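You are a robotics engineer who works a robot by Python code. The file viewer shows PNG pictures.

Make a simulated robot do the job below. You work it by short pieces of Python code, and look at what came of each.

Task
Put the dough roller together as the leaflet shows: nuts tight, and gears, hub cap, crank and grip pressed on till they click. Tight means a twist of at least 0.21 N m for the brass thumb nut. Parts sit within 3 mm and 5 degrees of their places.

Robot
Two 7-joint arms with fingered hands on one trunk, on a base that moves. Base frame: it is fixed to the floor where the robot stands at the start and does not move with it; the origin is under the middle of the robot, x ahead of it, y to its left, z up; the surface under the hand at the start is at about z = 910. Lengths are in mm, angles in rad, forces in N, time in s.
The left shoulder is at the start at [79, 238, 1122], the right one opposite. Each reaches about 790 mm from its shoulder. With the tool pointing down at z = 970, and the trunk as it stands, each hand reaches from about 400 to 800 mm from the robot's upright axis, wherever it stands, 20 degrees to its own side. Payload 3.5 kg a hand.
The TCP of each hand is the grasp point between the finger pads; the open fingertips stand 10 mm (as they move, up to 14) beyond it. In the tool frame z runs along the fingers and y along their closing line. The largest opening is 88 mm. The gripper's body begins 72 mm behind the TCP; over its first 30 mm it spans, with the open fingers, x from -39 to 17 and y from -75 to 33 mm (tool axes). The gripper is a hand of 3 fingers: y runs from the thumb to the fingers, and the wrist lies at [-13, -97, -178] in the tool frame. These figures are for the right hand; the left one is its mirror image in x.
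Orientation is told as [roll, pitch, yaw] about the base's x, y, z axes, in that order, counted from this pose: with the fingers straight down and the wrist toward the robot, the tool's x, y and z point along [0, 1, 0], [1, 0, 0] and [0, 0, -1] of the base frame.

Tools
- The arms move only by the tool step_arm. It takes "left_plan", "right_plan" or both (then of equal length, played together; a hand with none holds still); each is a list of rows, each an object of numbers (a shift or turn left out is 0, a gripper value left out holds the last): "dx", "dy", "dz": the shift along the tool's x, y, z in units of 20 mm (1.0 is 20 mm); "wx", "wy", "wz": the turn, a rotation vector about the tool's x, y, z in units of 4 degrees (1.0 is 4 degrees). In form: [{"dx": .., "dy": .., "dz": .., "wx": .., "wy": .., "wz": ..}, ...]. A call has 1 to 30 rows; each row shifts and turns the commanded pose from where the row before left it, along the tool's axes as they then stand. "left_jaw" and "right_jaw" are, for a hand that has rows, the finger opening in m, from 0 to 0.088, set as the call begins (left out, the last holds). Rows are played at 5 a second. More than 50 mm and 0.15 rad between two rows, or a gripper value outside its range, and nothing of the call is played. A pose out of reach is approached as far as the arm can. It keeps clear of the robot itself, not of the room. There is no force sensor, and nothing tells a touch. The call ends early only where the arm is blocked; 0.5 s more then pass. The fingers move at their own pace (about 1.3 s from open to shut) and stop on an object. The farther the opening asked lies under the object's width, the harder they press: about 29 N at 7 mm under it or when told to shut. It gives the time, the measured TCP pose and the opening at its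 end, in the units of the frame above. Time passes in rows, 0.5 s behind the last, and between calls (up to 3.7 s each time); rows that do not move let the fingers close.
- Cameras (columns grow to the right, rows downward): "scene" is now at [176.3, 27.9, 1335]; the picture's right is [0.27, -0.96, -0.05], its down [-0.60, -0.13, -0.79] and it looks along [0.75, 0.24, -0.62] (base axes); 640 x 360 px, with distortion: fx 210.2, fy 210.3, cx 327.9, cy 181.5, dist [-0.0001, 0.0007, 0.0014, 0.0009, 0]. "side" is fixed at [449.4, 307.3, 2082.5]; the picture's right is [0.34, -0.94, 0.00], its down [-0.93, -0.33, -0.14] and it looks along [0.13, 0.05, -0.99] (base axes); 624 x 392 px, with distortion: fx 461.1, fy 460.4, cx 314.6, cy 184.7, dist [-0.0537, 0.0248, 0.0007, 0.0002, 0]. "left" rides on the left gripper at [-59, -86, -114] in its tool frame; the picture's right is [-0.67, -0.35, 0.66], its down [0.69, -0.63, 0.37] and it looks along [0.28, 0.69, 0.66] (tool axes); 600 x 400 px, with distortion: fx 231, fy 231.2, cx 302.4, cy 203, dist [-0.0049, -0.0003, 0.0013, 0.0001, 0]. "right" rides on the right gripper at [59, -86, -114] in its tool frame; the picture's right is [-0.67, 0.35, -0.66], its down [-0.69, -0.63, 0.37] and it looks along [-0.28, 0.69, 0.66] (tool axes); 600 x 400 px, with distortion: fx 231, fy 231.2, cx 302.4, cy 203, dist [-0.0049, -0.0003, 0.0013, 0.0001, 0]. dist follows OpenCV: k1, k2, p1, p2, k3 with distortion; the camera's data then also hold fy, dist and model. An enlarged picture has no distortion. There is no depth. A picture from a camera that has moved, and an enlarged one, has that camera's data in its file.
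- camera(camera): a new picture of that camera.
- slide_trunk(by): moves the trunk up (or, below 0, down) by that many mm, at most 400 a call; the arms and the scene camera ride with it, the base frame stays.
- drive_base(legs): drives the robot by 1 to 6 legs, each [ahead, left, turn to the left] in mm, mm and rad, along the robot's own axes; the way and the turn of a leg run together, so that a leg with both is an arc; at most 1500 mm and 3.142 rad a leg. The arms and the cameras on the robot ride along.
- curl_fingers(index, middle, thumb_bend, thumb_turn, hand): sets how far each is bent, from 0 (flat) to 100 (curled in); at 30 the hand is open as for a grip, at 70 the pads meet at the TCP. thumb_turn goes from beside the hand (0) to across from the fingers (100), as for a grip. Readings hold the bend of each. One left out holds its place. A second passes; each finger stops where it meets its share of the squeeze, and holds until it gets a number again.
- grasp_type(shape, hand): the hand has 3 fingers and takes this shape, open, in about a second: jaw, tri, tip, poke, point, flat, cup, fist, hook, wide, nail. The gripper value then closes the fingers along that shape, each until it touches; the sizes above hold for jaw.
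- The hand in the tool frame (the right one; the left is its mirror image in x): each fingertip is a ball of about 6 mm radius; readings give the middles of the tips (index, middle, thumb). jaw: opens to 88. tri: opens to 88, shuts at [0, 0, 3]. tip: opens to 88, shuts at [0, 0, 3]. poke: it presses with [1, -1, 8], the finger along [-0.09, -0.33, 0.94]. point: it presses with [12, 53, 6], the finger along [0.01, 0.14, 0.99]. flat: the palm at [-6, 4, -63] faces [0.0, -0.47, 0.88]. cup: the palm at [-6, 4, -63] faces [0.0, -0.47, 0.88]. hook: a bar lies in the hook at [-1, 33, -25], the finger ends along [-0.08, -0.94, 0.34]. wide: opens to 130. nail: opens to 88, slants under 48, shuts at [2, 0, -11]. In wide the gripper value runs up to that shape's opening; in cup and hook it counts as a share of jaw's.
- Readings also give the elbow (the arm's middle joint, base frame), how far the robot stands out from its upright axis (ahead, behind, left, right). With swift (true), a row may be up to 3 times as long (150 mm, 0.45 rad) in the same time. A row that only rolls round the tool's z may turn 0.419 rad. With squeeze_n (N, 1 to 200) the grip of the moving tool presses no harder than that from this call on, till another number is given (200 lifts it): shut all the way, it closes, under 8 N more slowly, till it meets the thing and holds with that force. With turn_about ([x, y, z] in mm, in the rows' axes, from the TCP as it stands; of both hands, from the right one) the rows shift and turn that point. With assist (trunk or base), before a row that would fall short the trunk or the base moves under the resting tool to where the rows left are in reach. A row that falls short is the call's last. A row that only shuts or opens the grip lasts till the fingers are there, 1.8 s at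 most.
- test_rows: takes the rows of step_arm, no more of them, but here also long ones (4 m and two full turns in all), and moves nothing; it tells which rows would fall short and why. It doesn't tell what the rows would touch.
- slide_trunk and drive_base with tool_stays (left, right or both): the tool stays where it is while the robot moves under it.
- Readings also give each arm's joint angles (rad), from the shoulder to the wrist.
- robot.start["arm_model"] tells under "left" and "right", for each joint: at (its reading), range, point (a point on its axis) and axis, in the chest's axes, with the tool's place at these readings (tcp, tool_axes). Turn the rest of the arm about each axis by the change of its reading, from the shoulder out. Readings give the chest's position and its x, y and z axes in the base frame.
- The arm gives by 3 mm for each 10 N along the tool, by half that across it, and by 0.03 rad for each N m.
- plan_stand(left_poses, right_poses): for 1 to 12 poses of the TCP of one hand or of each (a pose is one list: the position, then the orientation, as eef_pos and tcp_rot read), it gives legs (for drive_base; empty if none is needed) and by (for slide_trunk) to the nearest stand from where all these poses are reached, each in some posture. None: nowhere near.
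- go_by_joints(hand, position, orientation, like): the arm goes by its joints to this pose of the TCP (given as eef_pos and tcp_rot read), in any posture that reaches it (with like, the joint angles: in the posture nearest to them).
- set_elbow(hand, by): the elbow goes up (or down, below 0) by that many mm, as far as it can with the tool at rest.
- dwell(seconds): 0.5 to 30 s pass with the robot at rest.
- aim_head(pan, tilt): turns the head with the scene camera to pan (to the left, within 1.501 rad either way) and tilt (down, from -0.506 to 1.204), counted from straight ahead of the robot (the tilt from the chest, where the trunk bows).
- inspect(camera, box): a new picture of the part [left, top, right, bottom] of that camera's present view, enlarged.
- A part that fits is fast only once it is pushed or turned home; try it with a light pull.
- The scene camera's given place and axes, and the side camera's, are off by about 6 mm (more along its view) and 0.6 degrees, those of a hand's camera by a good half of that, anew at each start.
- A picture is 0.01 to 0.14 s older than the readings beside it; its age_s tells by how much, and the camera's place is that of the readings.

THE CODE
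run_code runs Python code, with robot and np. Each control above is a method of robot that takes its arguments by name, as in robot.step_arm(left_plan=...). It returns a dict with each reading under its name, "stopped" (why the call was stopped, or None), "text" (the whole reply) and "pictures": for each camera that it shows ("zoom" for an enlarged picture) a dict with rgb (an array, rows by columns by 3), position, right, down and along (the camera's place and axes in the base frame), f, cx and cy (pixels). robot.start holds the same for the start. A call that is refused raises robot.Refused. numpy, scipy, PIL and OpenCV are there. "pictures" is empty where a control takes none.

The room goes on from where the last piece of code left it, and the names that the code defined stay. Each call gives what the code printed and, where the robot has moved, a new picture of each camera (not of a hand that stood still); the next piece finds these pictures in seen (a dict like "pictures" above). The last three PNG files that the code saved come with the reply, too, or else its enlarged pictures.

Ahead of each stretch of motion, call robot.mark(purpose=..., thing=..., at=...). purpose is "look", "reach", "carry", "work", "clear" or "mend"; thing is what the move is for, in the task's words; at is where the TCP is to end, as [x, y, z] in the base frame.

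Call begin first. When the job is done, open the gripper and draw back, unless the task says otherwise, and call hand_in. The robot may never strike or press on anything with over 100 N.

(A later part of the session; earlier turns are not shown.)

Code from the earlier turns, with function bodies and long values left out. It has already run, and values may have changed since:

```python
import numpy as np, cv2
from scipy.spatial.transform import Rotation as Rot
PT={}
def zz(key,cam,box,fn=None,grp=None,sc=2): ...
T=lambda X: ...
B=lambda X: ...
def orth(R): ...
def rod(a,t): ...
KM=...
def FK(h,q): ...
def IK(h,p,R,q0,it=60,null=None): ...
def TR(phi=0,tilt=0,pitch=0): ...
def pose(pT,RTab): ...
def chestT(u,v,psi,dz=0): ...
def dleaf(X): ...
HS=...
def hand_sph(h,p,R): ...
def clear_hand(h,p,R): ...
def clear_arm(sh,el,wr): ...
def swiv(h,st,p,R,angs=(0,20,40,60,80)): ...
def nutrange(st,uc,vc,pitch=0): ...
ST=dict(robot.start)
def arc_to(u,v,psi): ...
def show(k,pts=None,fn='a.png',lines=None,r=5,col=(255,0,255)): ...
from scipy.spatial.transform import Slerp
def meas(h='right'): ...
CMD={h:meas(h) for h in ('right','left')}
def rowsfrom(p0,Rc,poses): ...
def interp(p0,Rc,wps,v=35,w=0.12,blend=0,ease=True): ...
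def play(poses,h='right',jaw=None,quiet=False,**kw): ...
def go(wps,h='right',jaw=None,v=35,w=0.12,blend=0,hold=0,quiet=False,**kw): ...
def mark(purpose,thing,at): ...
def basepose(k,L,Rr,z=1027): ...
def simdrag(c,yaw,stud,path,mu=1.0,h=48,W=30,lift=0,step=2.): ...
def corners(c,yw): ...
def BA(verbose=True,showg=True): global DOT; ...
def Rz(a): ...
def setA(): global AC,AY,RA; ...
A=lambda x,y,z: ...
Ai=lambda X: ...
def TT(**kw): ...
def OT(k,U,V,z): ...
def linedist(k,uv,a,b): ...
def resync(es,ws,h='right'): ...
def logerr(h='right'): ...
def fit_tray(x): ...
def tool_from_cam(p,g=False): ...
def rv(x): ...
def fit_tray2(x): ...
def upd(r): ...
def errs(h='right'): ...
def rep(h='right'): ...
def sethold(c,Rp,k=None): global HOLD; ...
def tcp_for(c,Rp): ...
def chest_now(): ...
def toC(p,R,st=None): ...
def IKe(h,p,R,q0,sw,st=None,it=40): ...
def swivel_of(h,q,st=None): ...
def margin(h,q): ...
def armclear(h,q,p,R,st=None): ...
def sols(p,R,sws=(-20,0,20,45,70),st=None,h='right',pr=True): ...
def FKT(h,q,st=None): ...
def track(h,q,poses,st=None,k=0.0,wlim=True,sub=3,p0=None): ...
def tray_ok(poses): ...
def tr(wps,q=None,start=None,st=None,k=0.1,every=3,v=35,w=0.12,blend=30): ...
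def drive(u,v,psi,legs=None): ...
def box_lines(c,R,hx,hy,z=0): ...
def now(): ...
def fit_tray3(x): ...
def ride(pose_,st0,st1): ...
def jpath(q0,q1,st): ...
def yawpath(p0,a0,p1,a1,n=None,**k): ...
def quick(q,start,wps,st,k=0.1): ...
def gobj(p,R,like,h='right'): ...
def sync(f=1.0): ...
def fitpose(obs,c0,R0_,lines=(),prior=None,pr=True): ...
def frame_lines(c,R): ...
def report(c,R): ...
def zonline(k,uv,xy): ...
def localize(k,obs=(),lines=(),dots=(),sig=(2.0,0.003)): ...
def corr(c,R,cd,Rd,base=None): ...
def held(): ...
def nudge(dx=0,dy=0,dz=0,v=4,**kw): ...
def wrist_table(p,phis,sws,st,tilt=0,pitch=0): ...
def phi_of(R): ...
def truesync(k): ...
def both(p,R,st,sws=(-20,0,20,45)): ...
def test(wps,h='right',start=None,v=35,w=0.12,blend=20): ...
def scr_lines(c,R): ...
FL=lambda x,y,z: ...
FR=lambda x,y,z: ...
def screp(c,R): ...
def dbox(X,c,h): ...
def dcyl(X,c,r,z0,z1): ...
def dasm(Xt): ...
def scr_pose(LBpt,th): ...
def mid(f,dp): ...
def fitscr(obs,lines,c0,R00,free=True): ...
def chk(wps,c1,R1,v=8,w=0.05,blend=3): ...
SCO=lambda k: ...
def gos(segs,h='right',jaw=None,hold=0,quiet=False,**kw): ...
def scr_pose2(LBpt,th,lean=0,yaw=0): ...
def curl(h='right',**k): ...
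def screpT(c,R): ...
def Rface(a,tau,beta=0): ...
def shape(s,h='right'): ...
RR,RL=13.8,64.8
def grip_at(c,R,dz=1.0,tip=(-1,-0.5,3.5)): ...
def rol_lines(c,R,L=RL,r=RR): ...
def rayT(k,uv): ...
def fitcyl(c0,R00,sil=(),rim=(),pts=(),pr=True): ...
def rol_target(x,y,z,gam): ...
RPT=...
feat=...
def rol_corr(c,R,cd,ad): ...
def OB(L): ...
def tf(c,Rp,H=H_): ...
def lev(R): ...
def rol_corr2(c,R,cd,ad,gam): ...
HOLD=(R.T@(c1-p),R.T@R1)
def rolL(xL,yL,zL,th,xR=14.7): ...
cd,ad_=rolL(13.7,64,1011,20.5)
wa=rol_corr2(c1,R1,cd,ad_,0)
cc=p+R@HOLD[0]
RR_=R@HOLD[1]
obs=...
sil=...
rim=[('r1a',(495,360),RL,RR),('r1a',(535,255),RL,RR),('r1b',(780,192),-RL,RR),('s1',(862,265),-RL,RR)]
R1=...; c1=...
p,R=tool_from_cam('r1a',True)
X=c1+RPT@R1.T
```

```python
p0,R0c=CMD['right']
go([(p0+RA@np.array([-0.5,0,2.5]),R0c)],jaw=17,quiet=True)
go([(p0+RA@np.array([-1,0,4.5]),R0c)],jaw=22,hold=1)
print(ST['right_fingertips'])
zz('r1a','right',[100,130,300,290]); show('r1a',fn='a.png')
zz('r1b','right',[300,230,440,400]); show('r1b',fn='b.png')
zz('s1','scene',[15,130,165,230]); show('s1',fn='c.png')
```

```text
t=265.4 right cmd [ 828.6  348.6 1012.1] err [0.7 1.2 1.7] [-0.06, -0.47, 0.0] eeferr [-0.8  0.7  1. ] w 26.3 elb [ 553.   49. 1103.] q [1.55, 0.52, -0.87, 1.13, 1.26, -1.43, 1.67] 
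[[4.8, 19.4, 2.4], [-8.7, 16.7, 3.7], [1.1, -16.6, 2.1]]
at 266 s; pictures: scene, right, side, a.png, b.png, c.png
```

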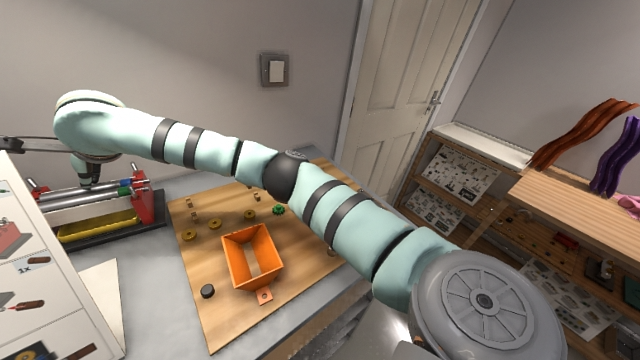

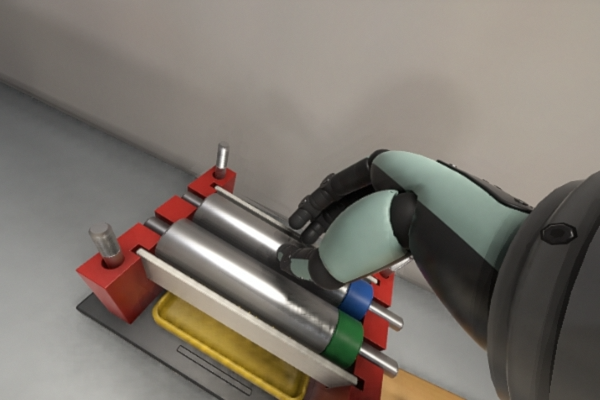

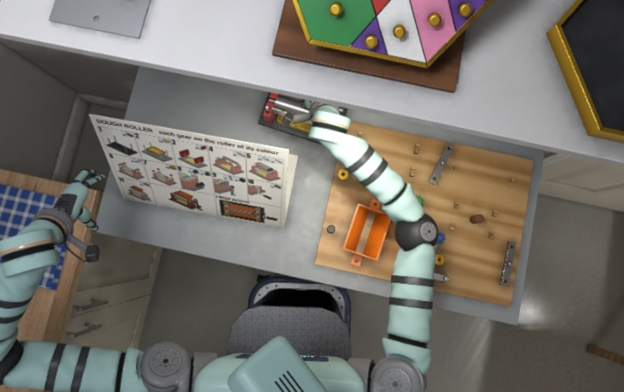

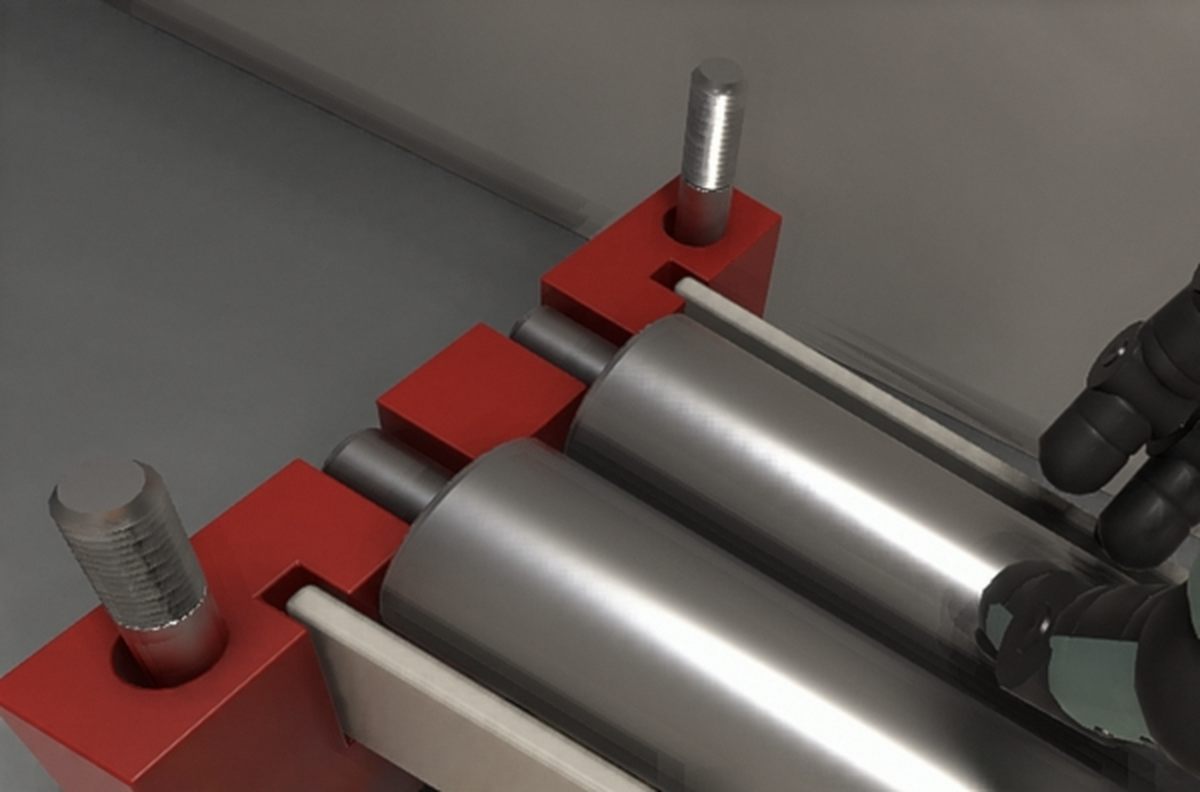

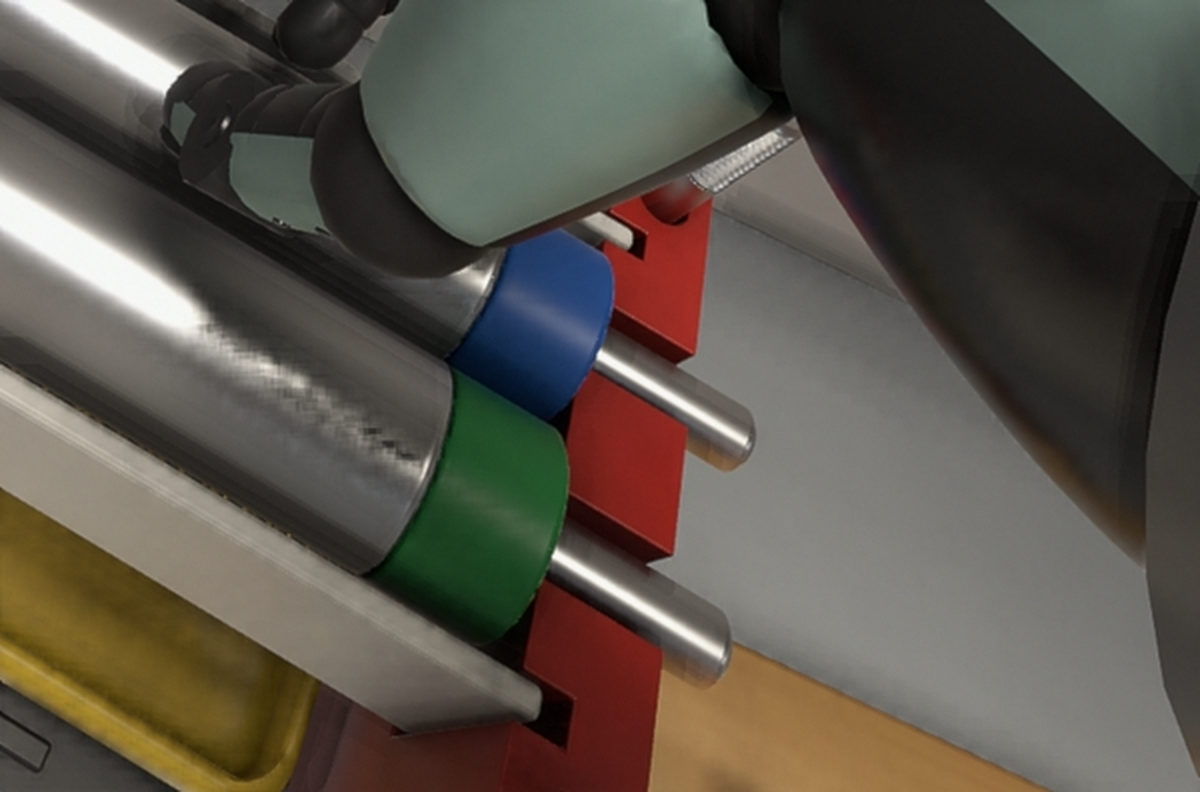

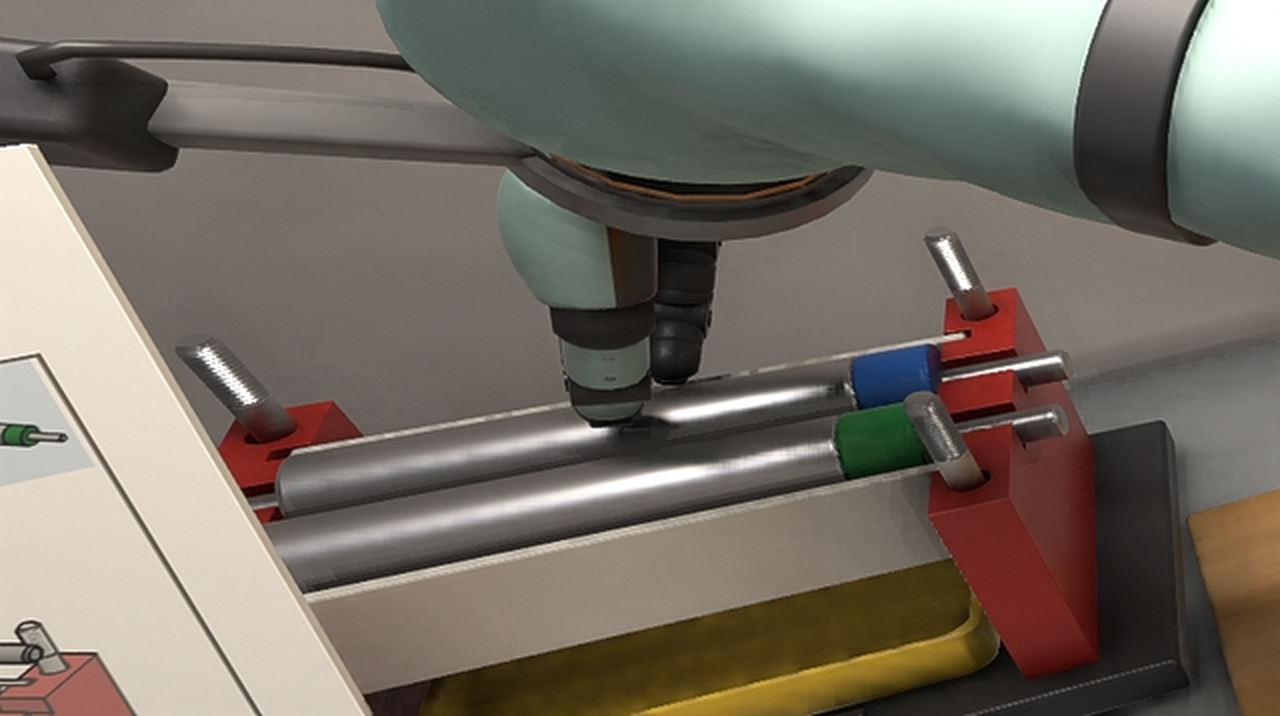

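```python
L=rol_lines(A(14.2,-0.2,990.4),RA)+rol_lines(A(-14.6,-0.2,990.4),RA)
obs=OB([('r1a',(100,485),feat['sFL']),('r1a',(719,71),feat['sRL']),('r1a',(132,781),feat['Lfi']),('r1a',(782,217),feat['Lri']),
('r1a',(376,401),FL(-8.75,8.8,0)),('r1a',(300,459),FL(-20.05,8.8,0)),('r1a',(484,323),FL(8.75,8.8,0)),('r1a',(541,279),FL(20.05,8.8,0)),
('r1b',(673,556),FR(-8.75,-8.8,0)),('r1b',(662,655),FR(-20.05,-8.8,0)),('r1b',(687,429),FR(8.75,-8.8,0)),('r1b',(696,353),FR(20.05,-8.8,0))])
localize('r1a',obs=obs)
show('r1a',lines=L,fn='a.png'); show('r1b',lines=L,fn='b.png')
print(HS)
```

```text
loc [-1.1 -1.2 -1.4] [0.02, -0.12, 0.14] res [-1.  2. -0.  4.  0.  1.  2.  0.  1. -2. -0. -3. -2. -1.  0. -1.  0.  0.  0. -4.  1. -0.  0.  4.]
[[ -13.  -97. -178.   50.]
 [ -13.  -64. -134.   44.]
 [  63.  -96. -123.   19.]
 [  25.  -75. -125.   15.]
 [ -11.  -45. -100.   32.]
 [ -11.  -10.  -85.   30.]
 [ -11.   15.  -72.   25.]
 [   0.  -40.  -55.   18.]
 [   0.   25.  -30.   16.]
 [   0.  -25.  -20.   12.]]
at 266 s; pictures: a.png, b.png
```

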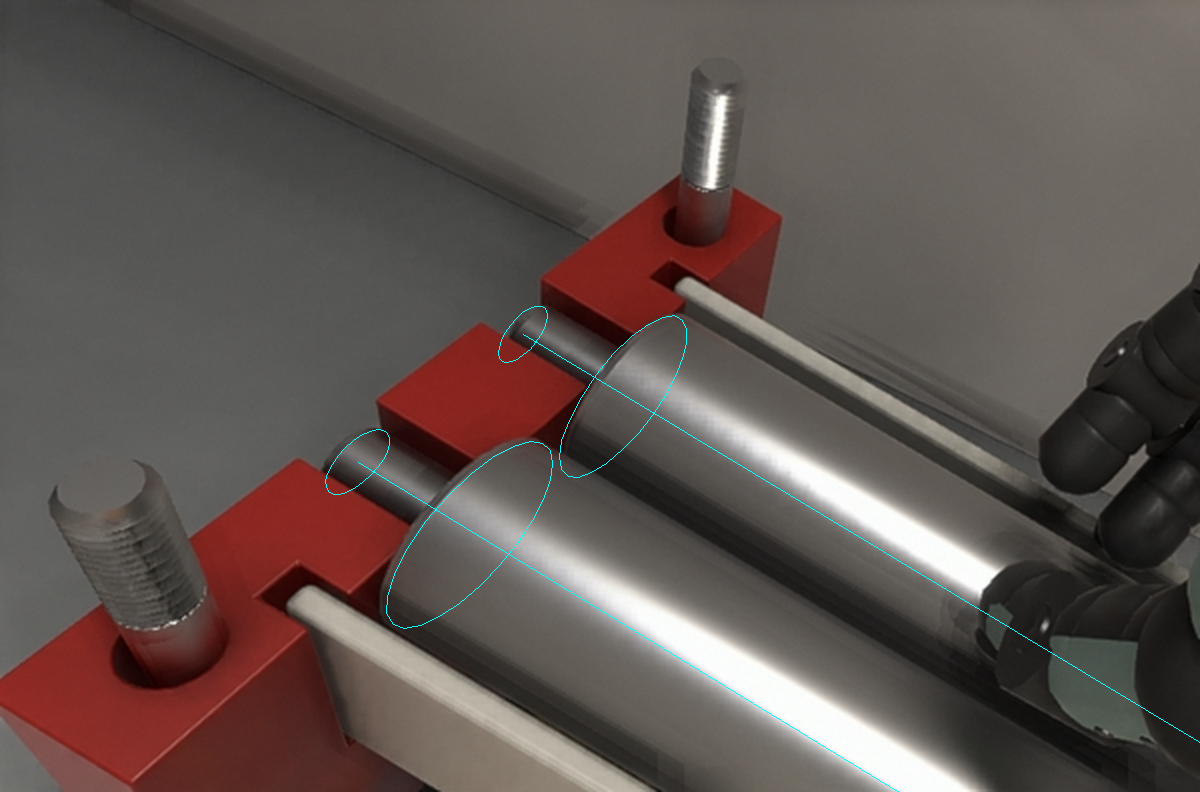

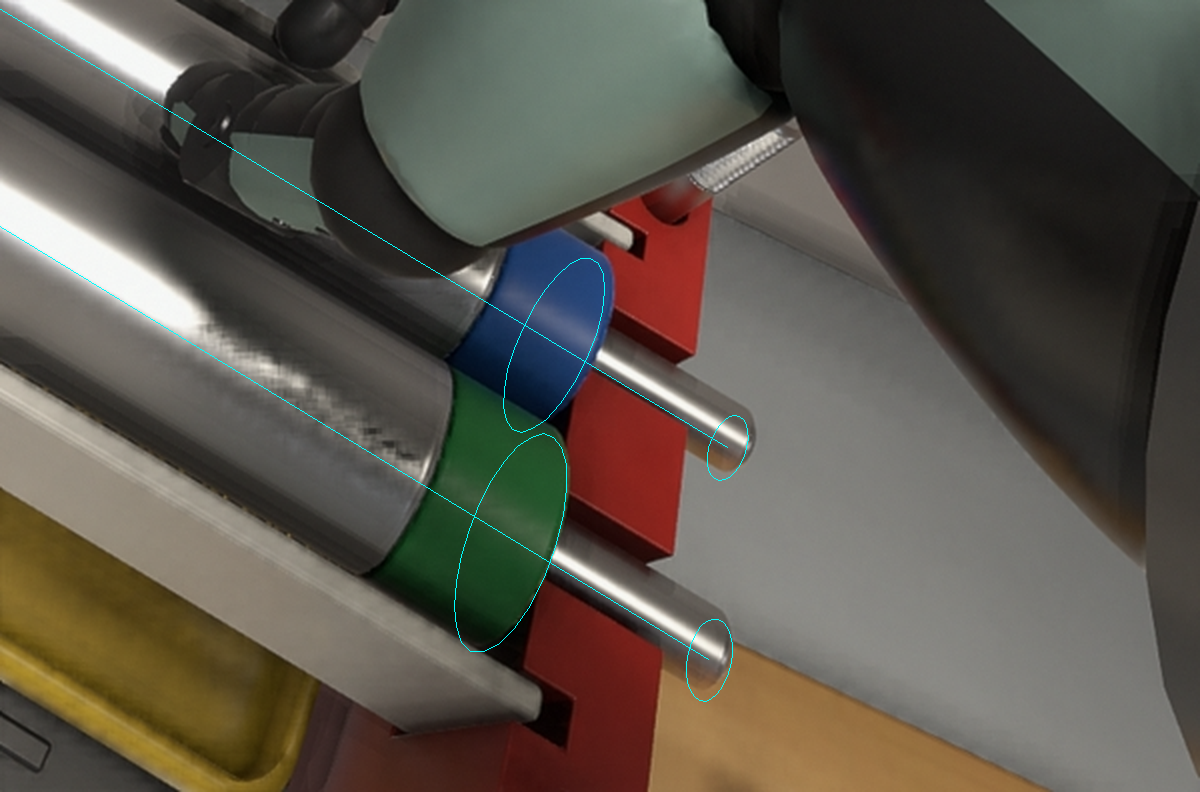

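```python
zz('l1','side',[110,160,215,215]); show('l1',fn='a.png')
zz('l2','side',[415,135,475,195]); show('l2',fn='b.png')
zz('l3','side',[480,235,540,295]); show('l3',fn='c.png')
bA=(T(PT['bAn'])+T(PT['bAf']))/2; bB=(T(PT['bBn'])+T(PT['bBf']))/2; print(bA,bB)
for nm,p,phis in [('A',bA,[74.8]),('B',bB,[88.4,-91.6]),('R',A(0,-75,1004),[84]),('L',A(0,75,1004),[84])]:
    for ph in phis:
        for tl in (0,-15):
            print(nm,ph,tl); both(p,TR(ph,tl),None,sws=(-20,0,20,45))
```

```text
[756.7 -18.4 931.5] [ 542.7 -226.8  931.5]
A 74.8 0
     +  -20:[1.0, 1.2, -0.5, 1.2, -1.8, 1.7, 1.7] c66 | 0:[1.2, 1.3, -1.0, 1.2, -1.4, 1.4, 1.7] c117 | 20:[1.5, 1.4, -1.6, 1.2, -1.0, 1.2, 1.6] c123 | 45:[2.0, 1.3, -2.3, 1.2, -0.5, 1.1, 1.3] c123 |
     -  -20:[1.0, 1.2, -0.5, 1.2, 2.3, -1.7, -0.5] c66 | 0:[1.2, 1.3, -0.9, 1.2, 2.5, -1.4, -0.7] c117 | 20:[1.5, 1.4, -1.6, 1.2, 2.8, -1.2, -0.9] c123 | 45:[2.0, 1.3, -2.3, 1.2, -3.0, -1.1, -1.2] c123 |
A 74.8 -15
     +  -20:[0.8, 1.2, -0.3, 1.5, -1.9, 1.4, 1.8] c52 | 0:[1.0, 1.4, -0.8, 1.5, -1.5, 1.1, 1.8] c114 | 20:[1.5, 1.5, -1.5, 1.5, -1.1, 0.8, 1.7] c121 | 45:[2.1, 1.4, -2.4, 1.5, -0.4, 0.6, 1.3] c121 |
     -  -20:[0.8, 1.2, -0.3, 1.5, 2.0, -1.4, -0.6] c52 | 0:[1.0, 1.4, -0.8, 1.5, 2.2, -1.1, -0.7] c114 | 20:[1.5, 1.5, -1.5, 1.5, 2.5, -0.8, -1.0] c121 | 45:[2.1, 1.4, -2.4, 1.5, 3.1, -0.6, -1.5] c121 |
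B 88.4 0
     +  -20:[-0.1, 1.3, 0.6, 1.5, -2.0, 2.2, 0.9] c73 | 0:[-0.4, 1.5, 0.5, 1.5, -1.6, 1.9, 0.9] c119 | 20:[-0.8, 1.7, 0.6, 1.4, -1.2, 1.7, 0.9] c123 | 45:[0.5, 2.1, -1.0, 1.5, -0.7, 1.5, 0.7] c123 |
     -  -20:[-0.1, 1.3, 0.6, 1.5, 2.8, -2.2, -0.7] c73 | 0:[-0.4, 1.5, 0.5, 1.5, 2.8, -1.9, -1.0] c119 | 20:[-0.8, 1.7, 0.6, 1.4, 3.0, -1.7, -1.3] c123 | 45:[0.5, 2.1, -1.0, 1.5, -3.0, -1.5, -1.6] c123 |
B 88.4 -15
     +  -20:[-0.3, 1.2, 0.7, 1.6, -1.8, 1.9, 0.9] c81 | 0:[-0.6, 1.4, 0.8, 1.6, -1.4, 1.6, 0.9] c118 | 20:[-1.1, 1.6, 0.9, 1.6, -1.0, 1.4, 0.8] c120 | 45:[0.9, 2.2, -1.4, 1.7, -0.5, 1.2, 0.5] c121 |
     -  -20:[-0.3, 1.2, 0.7, 1.6, 2.6, -1.9, -1.0] c81 | 0:[-0.6, 1.4, 0.8, 1.6, 2.7, -1.6, -1.3] c118 | 20:[-1.1, 1.6, 0.9, 1.6, 2.9, -1.4, -1.6] c121 | 45:[-2.3, 1.7, 1.7, 1.6, -3.0, -1.2, -2.0] c121 |
B -91.6 0
     +  -20:- | 0:[-0.2, 1.5, 0.4, 2.1, -3.1, 2.5, -2.0] c117 | 20:[-0.9, 1.8, 0.8, 2.1, -2.6, 2.0, -1.5] c123 | 45:[-3.1, 1.6, 2.7, 2.1, -2.3, 1.5, -1.1] c123 |
     -  -20:- | 0:[-0.2, 1.5, 0.4, 2.1, 2.0, -2.5, -3.1] c117 | 20:[-0.9, 1.8, 0.9, 2.1, 1.9, -2.0, 3.0] c123 | 45:[-3.1, 1.6, 2.7, 2.1, 1.7, -1.5, 2.9] c123 |
B -91.6 -15
     +  -20:- | 0:- | 20:[0.3, 1.8, -0.3, 2.0, -2.7, 2.3, -1.9] c121 | 45:[2.8, 1.6, 3.1, 2.0, -2.2, 1.7, -1.5] c121 |
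     -  -20:- | 0:- | 20:[-2.4, 2.0, 2.3, 1.9, 2.1, -2.2, 2.9] c121 | 45:[2.8, 1.6, 3.1, 2.0, 2.0, -1.7, 2.7] c120 |
R 84 0
     +  -20:[1.7, 0.5, -0.9, 0.6, -1.9, 1.6, 1.7] c63 | 0:[1.7, 0.6, -1.3, 0.6, -1.5, 1.5, 1.8] c63 | 20:[1.8, 0.6, -1.6, 0.6, -1.1, 1.4, 1.7] c63 | 45:[2.0, 0.6, -2.1, 0.6, -0.6, 1.3, 1.6] c63 |
     -  -20:[1.7, 0.5, -0.9, 0.6, 2.2, -1.6, -0.4] c63 | 0:[1.7, 0.6, -1.3, 0.6, 2.5, -1.5, -0.5] c63 | 20:[1.8, 0.6, -1.6, 0.6, 2.9, -1.4, -0.6] c63 | 45:[2.0, 0.6, -2.1, 0.6, -3.0, -1.3, -0.8] c63 |
R 84 -15
     +  -20:[1.5, 0.7, -0.9, 1.1, -2.0, 1.4, 2.0] c97 | 0:[1.7, 0.8, -1.2, 1.1, -1.6, 1.2, 2.1] c97 | 20:[1.9, 0.8, -1.6, 1.1, -1.2, 1.0, 2.0] c97 | 45:[2.1, 0.7, -2.1, 1.1, -0.6, 0.8, 1.8] c97 |
     -  -20:[1.5, 0.7, -0.9, 1.1, 1.9, -1.4, -0.4] c97 | 0:[1.7, 0.8, -1.2, 1.1, 2.2, -1.2, -0.5] c97 | 20:[1.9, 0.8, -1.6, 1.1, 2.4, -1.0, -0.6] c97 | 45:[2.1, 0.7, -2.1, 1.1, 3.0, -0.8, -0.9] c97 |
L 84 0
     +  -20:- | 0:- | 20:- | 45:- |
     -  -20:- | 0:- | 20:- | 45:- |
L 84 -15
     +  -20:- | 0:- | 20:- | 45:- |
     -  -20:- | 0:- | 20:- | 45:- |
at 266 s; pictures: a.png, b.png, c.png
```

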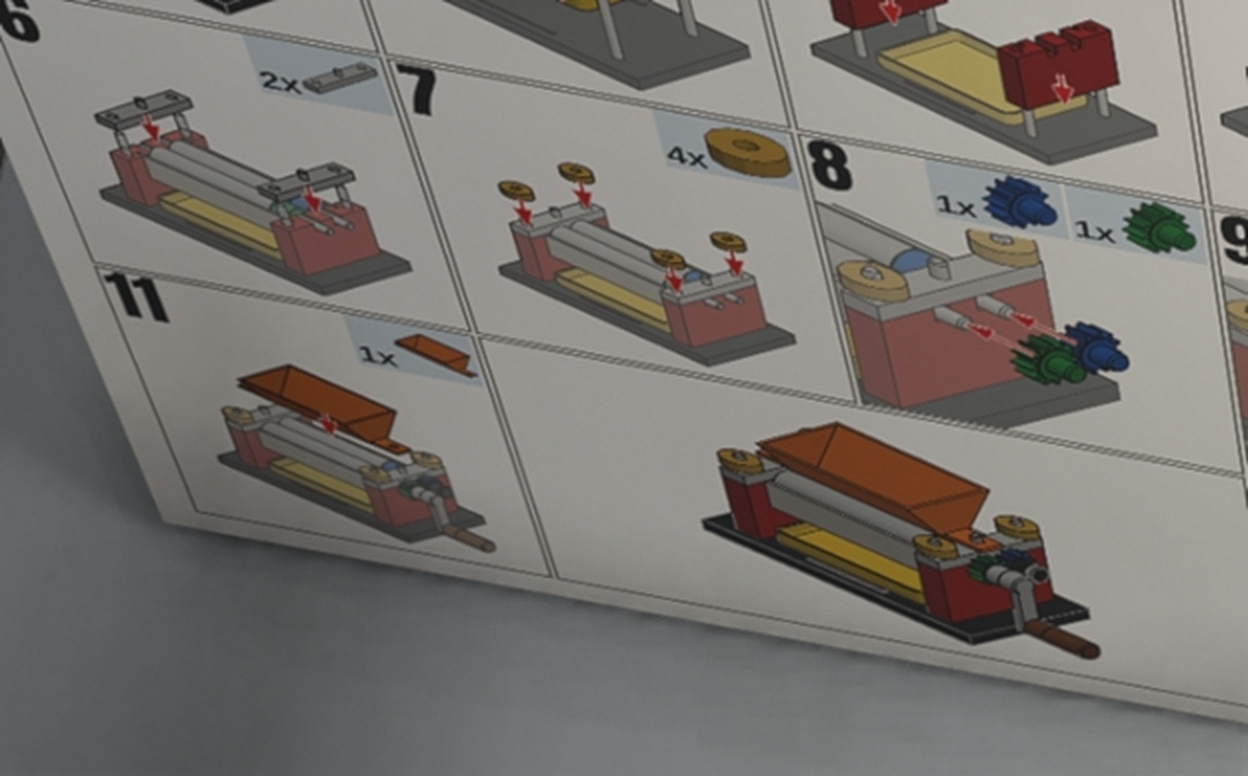

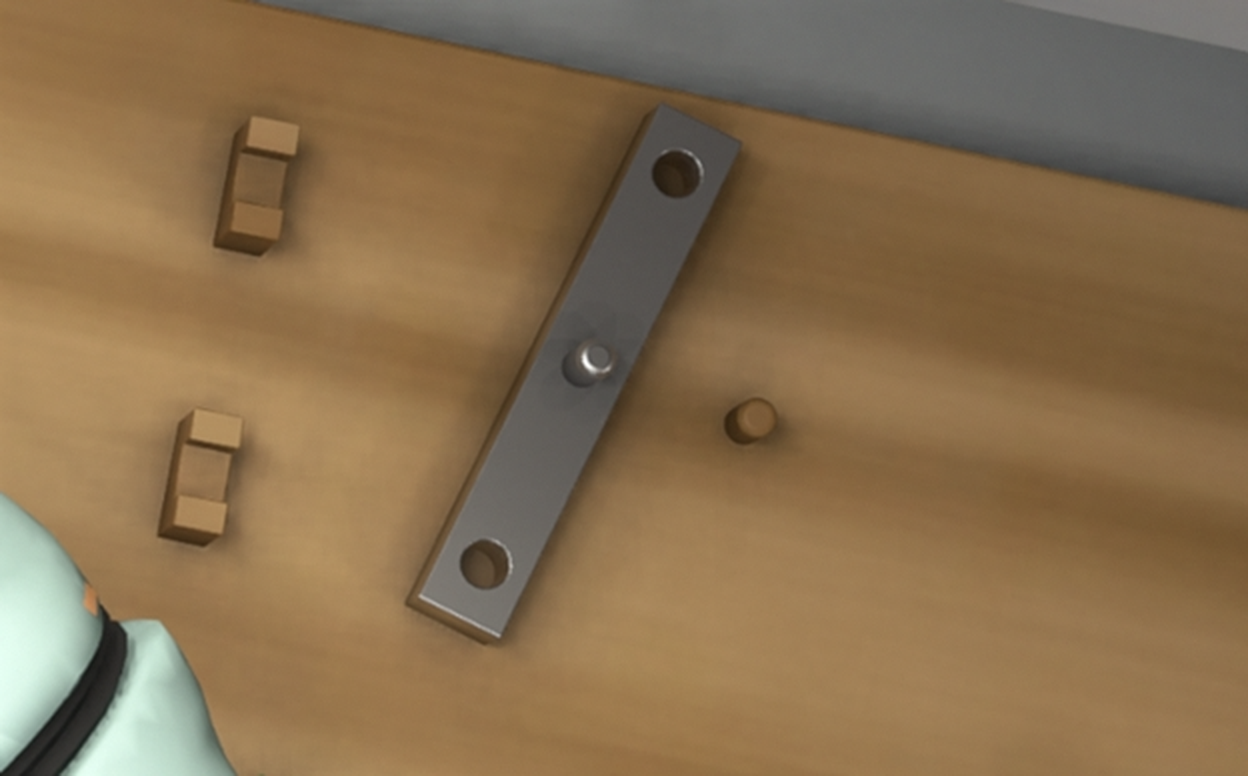

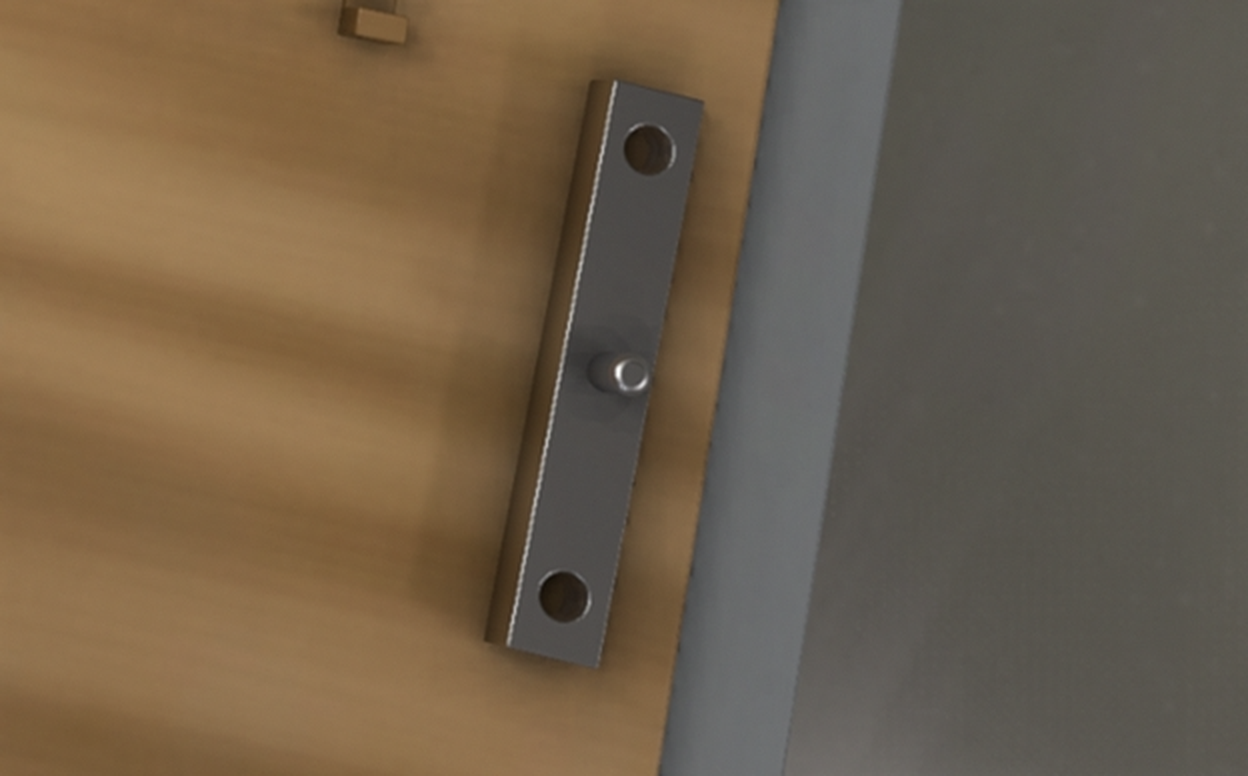

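```python
p0,R0c=CMD['right']
Rb=TR(88.4,-5); hb=bB+[0,0,75]
qe,e=IKe('right',hb,Rb,[-0.2,1.3,0.6,1.5,-1.8,2.0,0.9],-10,None); print(qe.round(2),e)
for mid in [(np.array([780,190,1060.]),TR(5,15)),(np.array([700,60,1060.]),TR(25,5)),(np.array([640,-20,1060.]),TR(45,0))]:
    w1=[(p0+[0,0,45],R0c),(A(5,-130,1060),R0c),mid]
    q1=tr(w1,every=0,blend=20); jpath(q1,qe,None)
```

```text
[-0.4  1.5  0.8  1.5 -1.6  2.1  0.9] 5.932670868564041e-06
   7 [ 780.  190. 1060.] [1.43, 0.97, -0.75, 1.57, 1.62, -1.66, 1.5] e 0.0 sw -19 elb [ 531.  -92. 1123.] clr 101
   maxerr 0.0 maxstep 0.12 minclr 46
  0.00 [ 780.  190. 1060.] tilt 15 clr 101 elb [ 531.  -92. 1123.]
  0.12 [ 851.  132. 1079.] tilt 35 clr 41 elb [ 506. -131. 1083.]
  0.25 [ 887.   45. 1114.] tilt 53 clr 20 elb [ 471. -168. 1054.]
  0.38 [ 874.  -34. 1149.] tilt 68 clr 38 elb [ 430. -202. 1038.]
  0.50 [ 828.  -78. 1161.] tilt 75 clr 35 elb [ 387. -230. 1035.]
  0.62 [ 768.  -97. 1135.] tilt 70 clr 54 elb [ 345. -252. 1044.]
  0.75 [ 701. -122. 1078.] tilt 54 clr 80 elb [ 308. -268. 1064.]
  0.88 [ 625. -170. 1024.] tilt 31 clr 114 elb [ 279. -278. 1091.]
  1.00 [ 543. -227. 1006.] tilt 5 clr 152 elb [ 260. -281. 1123.]
   11 [ 700.   60. 1060.] [1.13, 1.42, -0.54, 1.89, 1.92, -1.53, 0.98] e 0.0 sw -12 elb [ 442. -207. 1141.] clr 133
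   maxerr 0.0 maxstep 0.14 minclr 46
  0.00 [ 700.   60. 1060.] tilt 5 clr 133 elb [ 442. -207. 1141.]
  0.12 [ 776.   32. 1099.] tilt 26 clr 120 elb [ 424. -221. 1122.]
  0.25 [ 815.  -11. 1157.] tilt 48 clr 96 elb [ 403. -234. 1107.]
  0.38 [ 810.  -45. 1205.] tilt 67 clr 97 elb [ 380. -246. 1097.]
  0.50 [ 776.  -57. 1217.] tilt 76 clr 93 elb [ 355. -257. 1093.]
  0.62 [ 731.  -63. 1179.] tilt 72 clr 103 elb [ 329. -266. 1093.]
  0.75 [ 681.  -92. 1109.] tilt 55 clr 115 elb [ 304. -273. 1098.]
  0.88 [ 619. -153. 1040.] tilt 31 clr 132 elb [ 281. -278. 1109.]
  1.00 [ 543. -227. 1006.] tilt 5 clr 152 elb [ 260. -281. 1123.]
   14 [ 640.  -20. 1060.] [0.5, 1.8, -0.08, 1.94, 2.29, -1.25, 0.22] e 0.0 sw 3 elb [ 343. -253. 1191.] clr 199
   maxerr 0.0 maxstep 0.22 minclr 46
  0.00 [ 640.  -20. 1060.] tilt 0 clr 199 elb [ 343. -253. 1191.]
  0.12 [ 726.  -45. 1102.] tilt 24 clr 173 elb [ 342. -256. 1179.]
  0.25 [ 773.  -68. 1168.] tilt 48 clr 141 elb [ 337. -260. 1167.]
  0.38 [ 775.  -74. 1224.] tilt 68 clr 153 elb [ 330. -264. 1156.]
  0.50 [ 745.  -65. 1239.] tilt 78 clr 161 elb [ 321. -268. 1146.]
  0.62 [ 705.  -60. 1201.] tilt 74 clr 153 elb [ 309. -272. 1137.]
  0.75 [ 662.  -86. 1128.] tilt 57 clr 153 elb [ 294. -276. 1130.]
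  0.88 [ 610. -148. 1052.] tilt 32 clr 147 elb [ 278. -279. 1125.]
  1.00 [ 543. -227. 1006.] tilt 5 clr 152 elb [ 260. -281. 1123.]
at 266 s; pictures: none, as the robot has not moved
```

```python
w1=[(p0+[0,0,45],R0c),(A(5,-130,1060),Slerp([0,1],Rot.from_matrix([R0c,Rb]))([0.2]).as_matrix()[0]),(bB+[0,0,75],Rb),(bB,Rb)]
test(w1); q1=tr(w1,every=4)
def okrange(p,st,tilt,fold,pitch=0,phis=range(-60,200,10),sws=(-30,-15,0,20,45),mc=8):
    out=[]
    rng=KM['right']['rng']
    for ph in phis:
        R=TR(ph,tilt,pitch)
        if clear_hand('right',p,R)<mc: out.append('x'); continue
        good='.'
        for sw in sws:
            for q5 in ((2,0) if fold<0 else (-2,0)):
                q,e=IKe('right',p,R,[1.0,0.9,-0.7,1.2,q5,1.3*fold,0.5 if fold<0 else 1.5],sw,st,it=22)
                if e<5e-3 and np.sign(q[5])==fold and q[3]>0.3 and (q>rng[:,0]+.05).all() and (q<rng[:,1]-.05).all() and abs(q[5])>0.45 and armclear('right',q,p,R,st)>mc: good='#';break
            if good=='#': break
        out.append(good)
    return ''.join(out)
STUD={'FL':A(-44,75,1020),'RL':A(44,75,1020),'FR':A(-44,-75,1020),'RR':A(44,-75,1020)}
print(KM['right']['rng'])
print(' '*12+''.join('|' if ph%90==0 else ' ' for ph in range(-60,200,10)))
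st=chestT(90,285,45)
for n,p in STUD.items():
    for tl in (0,-15,15):
        print(n,f'{tl:4d}','-   ',okrange(p,st,tl,-1)); print(n,f'{tl:4d}','+   ',okrange(p,st,tl,1))
```

```text
24 rows: every row is in reach | hand clr 46
    k 0.0 e0.06 st0.18 c46 [-0.2, 1.3, 0.6, 1.5, 2.7, -2.1, -0.8]
    k 0.1 e0.06 st0.18 c46 [-0.2, 1.3, 0.6, 1.5, 2.7, -2.1, -0.8]
    k 0.3 e0.07 st0.17 c46 [-0.2, 1.3, 0.6, 1.5, 2.7, -2.1, -0.8]
   0 [ 829.  349. 1029.] [1.58, 0.5, -0.86, 1.09, 1.29, -1.45, 1.64] e 0.0 sw -22 elb [ 555.   53. 1112.] clr 46
   4 [ 810.  244. 1059.] [1.45, 0.81, -0.73, 1.38, 1.52, -1.48, 1.29] e 0.0 sw -24 elb [ 545.  -49. 1109.] clr 71
   8 [ 750.  126. 1048.] [1.16, 1.17, -0.53, 1.68, 1.82, -1.41, 0.81] e 0.0 sw -21 elb [ 487. -161. 1098.] clr 98
   12 [ 682.   11. 1035.] [0.71, 1.46, -0.2, 1.78, 2.24, -1.38, 0.19] e 0.0 sw -14 elb [ 398. -237. 1109.] clr 109
   16 [ 615. -104. 1021.] [0.08, 1.51, 0.4, 1.71, 2.6, -1.68, -0.32] e 0.0 sw -15 elb [ 320. -269. 1104.] clr 124
   20 [ 549. -215. 1003.] [-0.03, 1.29, 0.73, 1.57, 2.81, -2.37, -0.43] e 0.07 sw -32 elb [ 290. -269. 1049.] clr 90
   23 [ 543. -227.  931.] [-0.21, 1.29, 0.64, 1.54, 2.7, -2.13, -0.79] e 0.0 sw -20 elb [ 261. -274. 1050.] clr 78
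   maxerr 0.066 maxstep 0.29 minclr 46
[[-1.2  3. ]
 [-0.4  2.6]
 [-2.6  2.6]
 [ 0.   2.5]
 [-2.9  2.9]
 [-2.9  2.9]
 [-3.   3. ]]
                  |        |        | 
FL    0 -    .xxxxxxxxxxx#########xxxxx
FL    0 +    .xxxxxxxxxxx#########xxxxx
FL  -15 -    ....xxxxxxxxxx#########xxx
FL  -15 +    ....xxxxxxxxxx#########xxx
FL   15 -    xxxxxxxxx########xxxxxxxx.
FL   15 +    xxxxxxxxx########xxxxxxxx.
RL    0 -    ...############xxxxxxxxxxx
RL    0 +    ...############xxxxxxxxxxx
RL  -15 -    x.....###########xxxxxxxxx
RL  -15 +    x.....###########xxxxxxxxx
RL   15 -    ..######xxxxxxxxxxxxxxxxxx
RL   15 +    ..######xxxxxxxxxxxxxxxxxx
FR    0 -    xxxxx#xx###########.######
FR    0 +    xxxxx#xx##################
FR  -15 -    ##xxxxxxx#############.##x
FR  -15 +    ##xxxxxxx################x
FR   15 -    xxx##x#############xxxxx..
FR   15 +    xxx##x#############xxxxx..
RR    0 -    ################xxxxxxxxxx
RR    0 +    ################xxxxxxxxxx
RR  -15 -    ##################xxxxxxxx
RR  -15 +    ##################xxxxxxxx
RR   15 -    #############xxxxxxxxxxxxx
RR   15 +    #############xxxxxxxxxxxxx
at 266 s; pictures: scene, side
```

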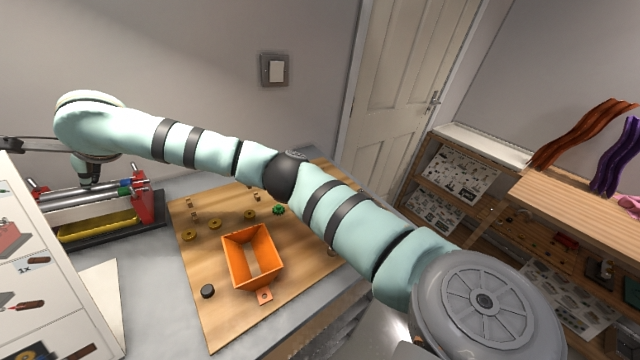

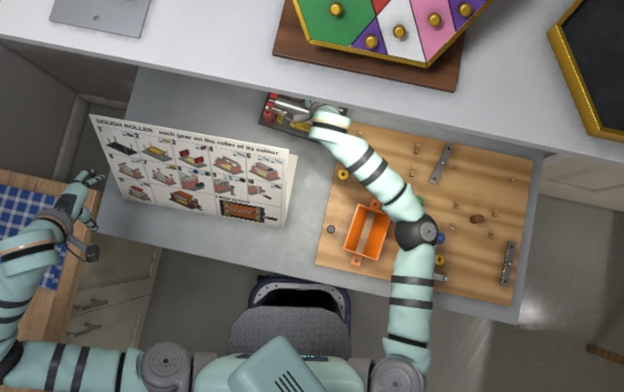

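```python
Rb=TR(88.4,-8)
pb=bB-[0,0,931.5]+[0,0,926.3]-Rb@np.array([-1,0,3.0])
w1=[(p0+[0,0,45],R0c),(A(5,-130,1060),Slerp([0,1],Rot.from_matrix([R0c,Rb]))([0.2]).as_matrix()[0]),(pb+[10,25,70],TR(82,-8)),(pb+[0,0,38],Rb)]
test(w1,blend=15)
mark('clear','blue roller',p0+[0,0,45])
ps=interp(*CMD['right'],w1,v=33,w=0.11,blend=15)
mark('reach','steel bar',pb)
play(ps+[ps[-1]],jaw=34)
def bar_lines(c,R):
    "c: centre of top face; x along the bar"
    o=[[B(c+R@np.array([x,y,z])) for x,y in [(55,9),(55,-9),(-55,-9),(-55,9),(55,9)]] for z in (0,-12)]
    th=np.linspace(0,2*np.pi,17)
    for x in (44,-44): o.append([B(c+R@np.array([x+5*np.cos(t),5*np.sin(t),0])) for t in th])
    return o
RbB=Rz(-1.6)
zz('r1','right',[100,100,460,390]); show('r1',lines=bar_lines(bB,RbB),fn='a.png')
zz('d1','side',[470,230,560,290]); show('d1',lines=bar_lines(bB,RbB),fn='b.png')
```

```text
22 rows: every row is in reach | hand clr 46
    k 0.0 e0.00 st0.23 c46 [-0.3, 1.3, 0.7, 1.6, 2.8, -2.1, -0.8]
    k 0.1 e0.00 st0.23 c46 [-0.3, 1.3, 0.7, 1.6, 2.8, -2.1, -0.8]
    k 0.3 e0.00 st0.21 c46 [-0.3, 1.3, 0.7, 1.6, 2.8, -2.1, -0.8]
t=271.4 right cmd [ 541.3 -226.7  967.1] err [-0.2  2.4  0.4] [0.26, 0.11, -0.37] eeferr [-3.   2.4  0.2] w 33.3 elb [ 254. -276. 1062.] q [-0.26, 1.3, 0.77, 1.59, 2.76, -2.16, -0.72]
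at 271 s; pictures: scene, right, side, a.png, b.png
```

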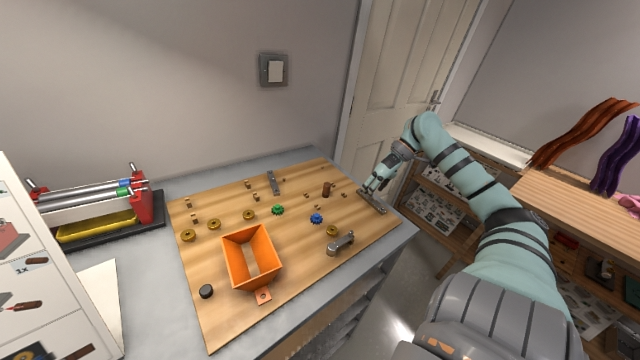

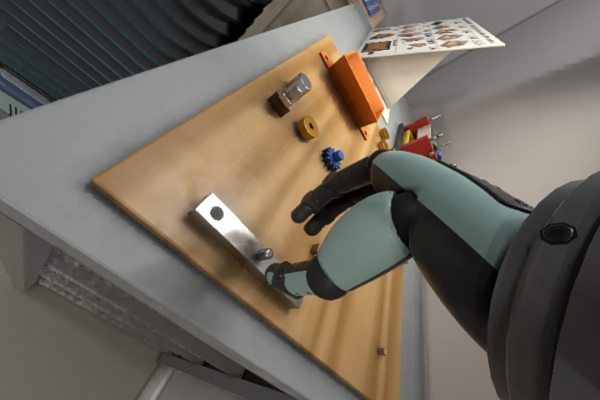

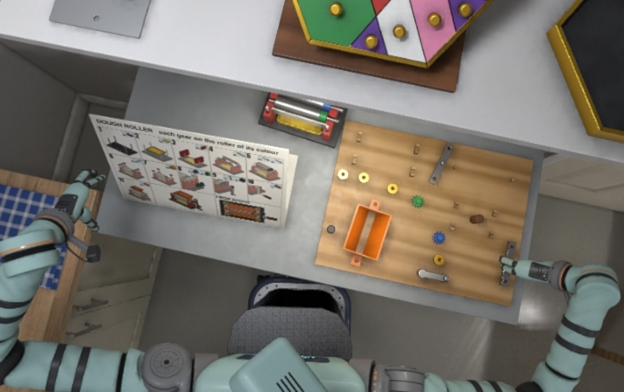

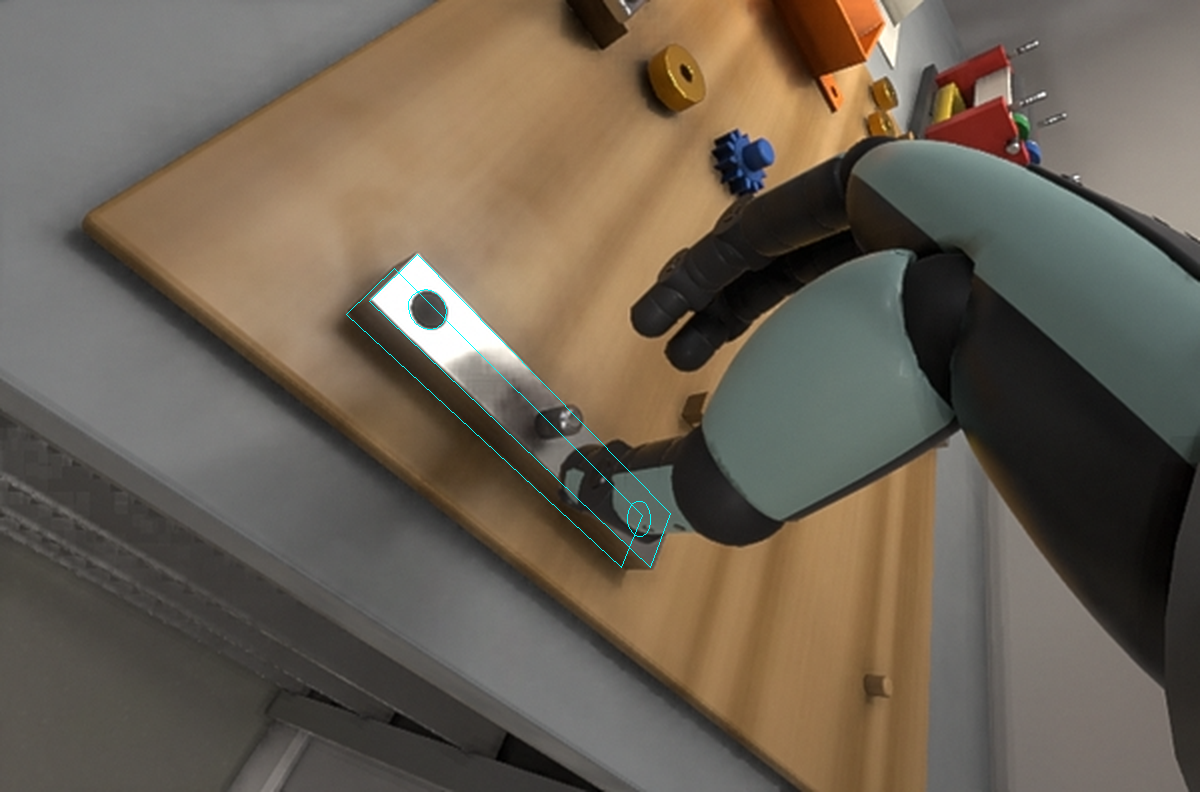

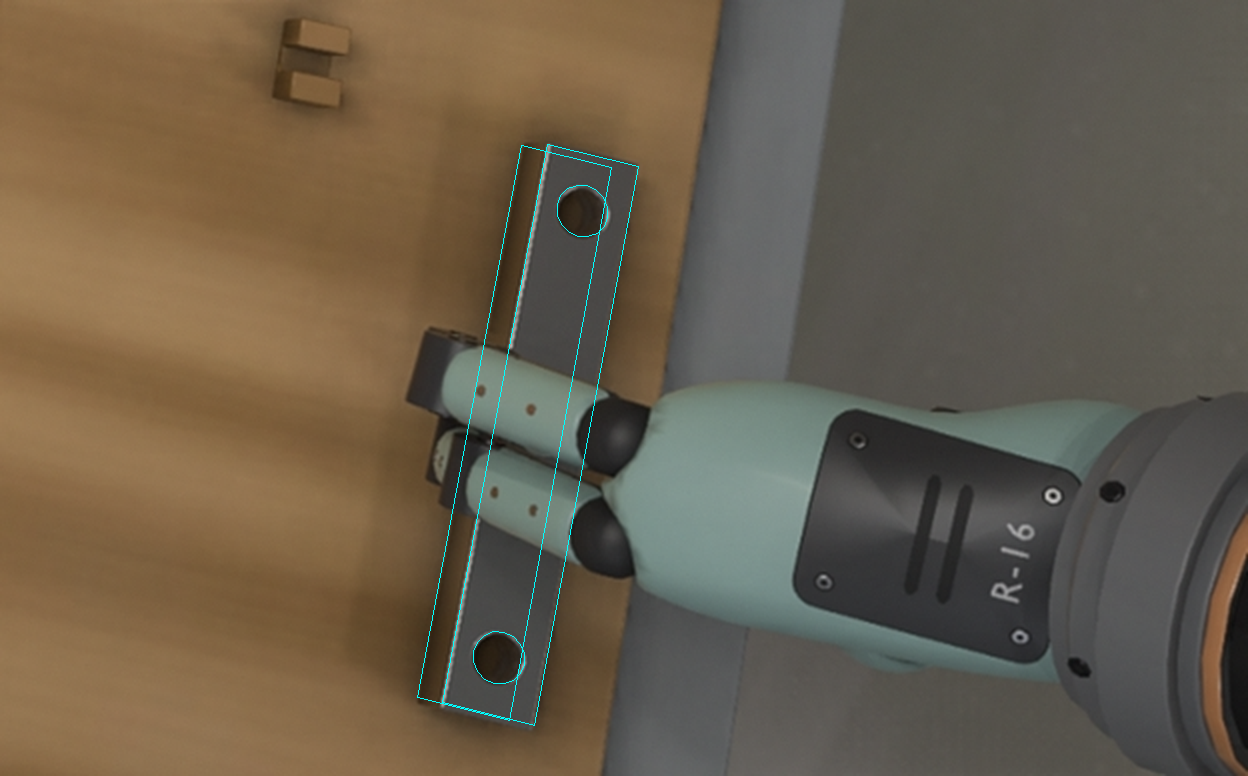

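```python
pc=pb-np.array([-0.2,2.2,0])
go([(pc,Rb)],v=12,hold=1)
p,R=now(); print([ (RbB.T@(p+R@np.array(t)-bB)).round(1) for t in ST['right_fingertips']])
zz('r1','right',[150,130,400,350]); show('r1',lines=bar_lines(bB,RbB),fn='a.png')
```

```text
t=272.8 right cmd [ 541.5 -228.9  929.1] err [ 0.6  2.7 -1.3] [0.2, 0.19, -0.29] eeferr [-0.3  1.7 -0.2] w 33.6 elb [ 250. -271. 1034.] q [-0.22, 1.23, 0.7, 1.58, 2.66, -2.14, -0.79] 
[array([-4.9, 22.5, -7.6]), array([ 8.2, 23.2, -4.9]), array([ -1. , -23.3,  -6.1])]
at 273 s; pictures: scene, right, side, a.png
```

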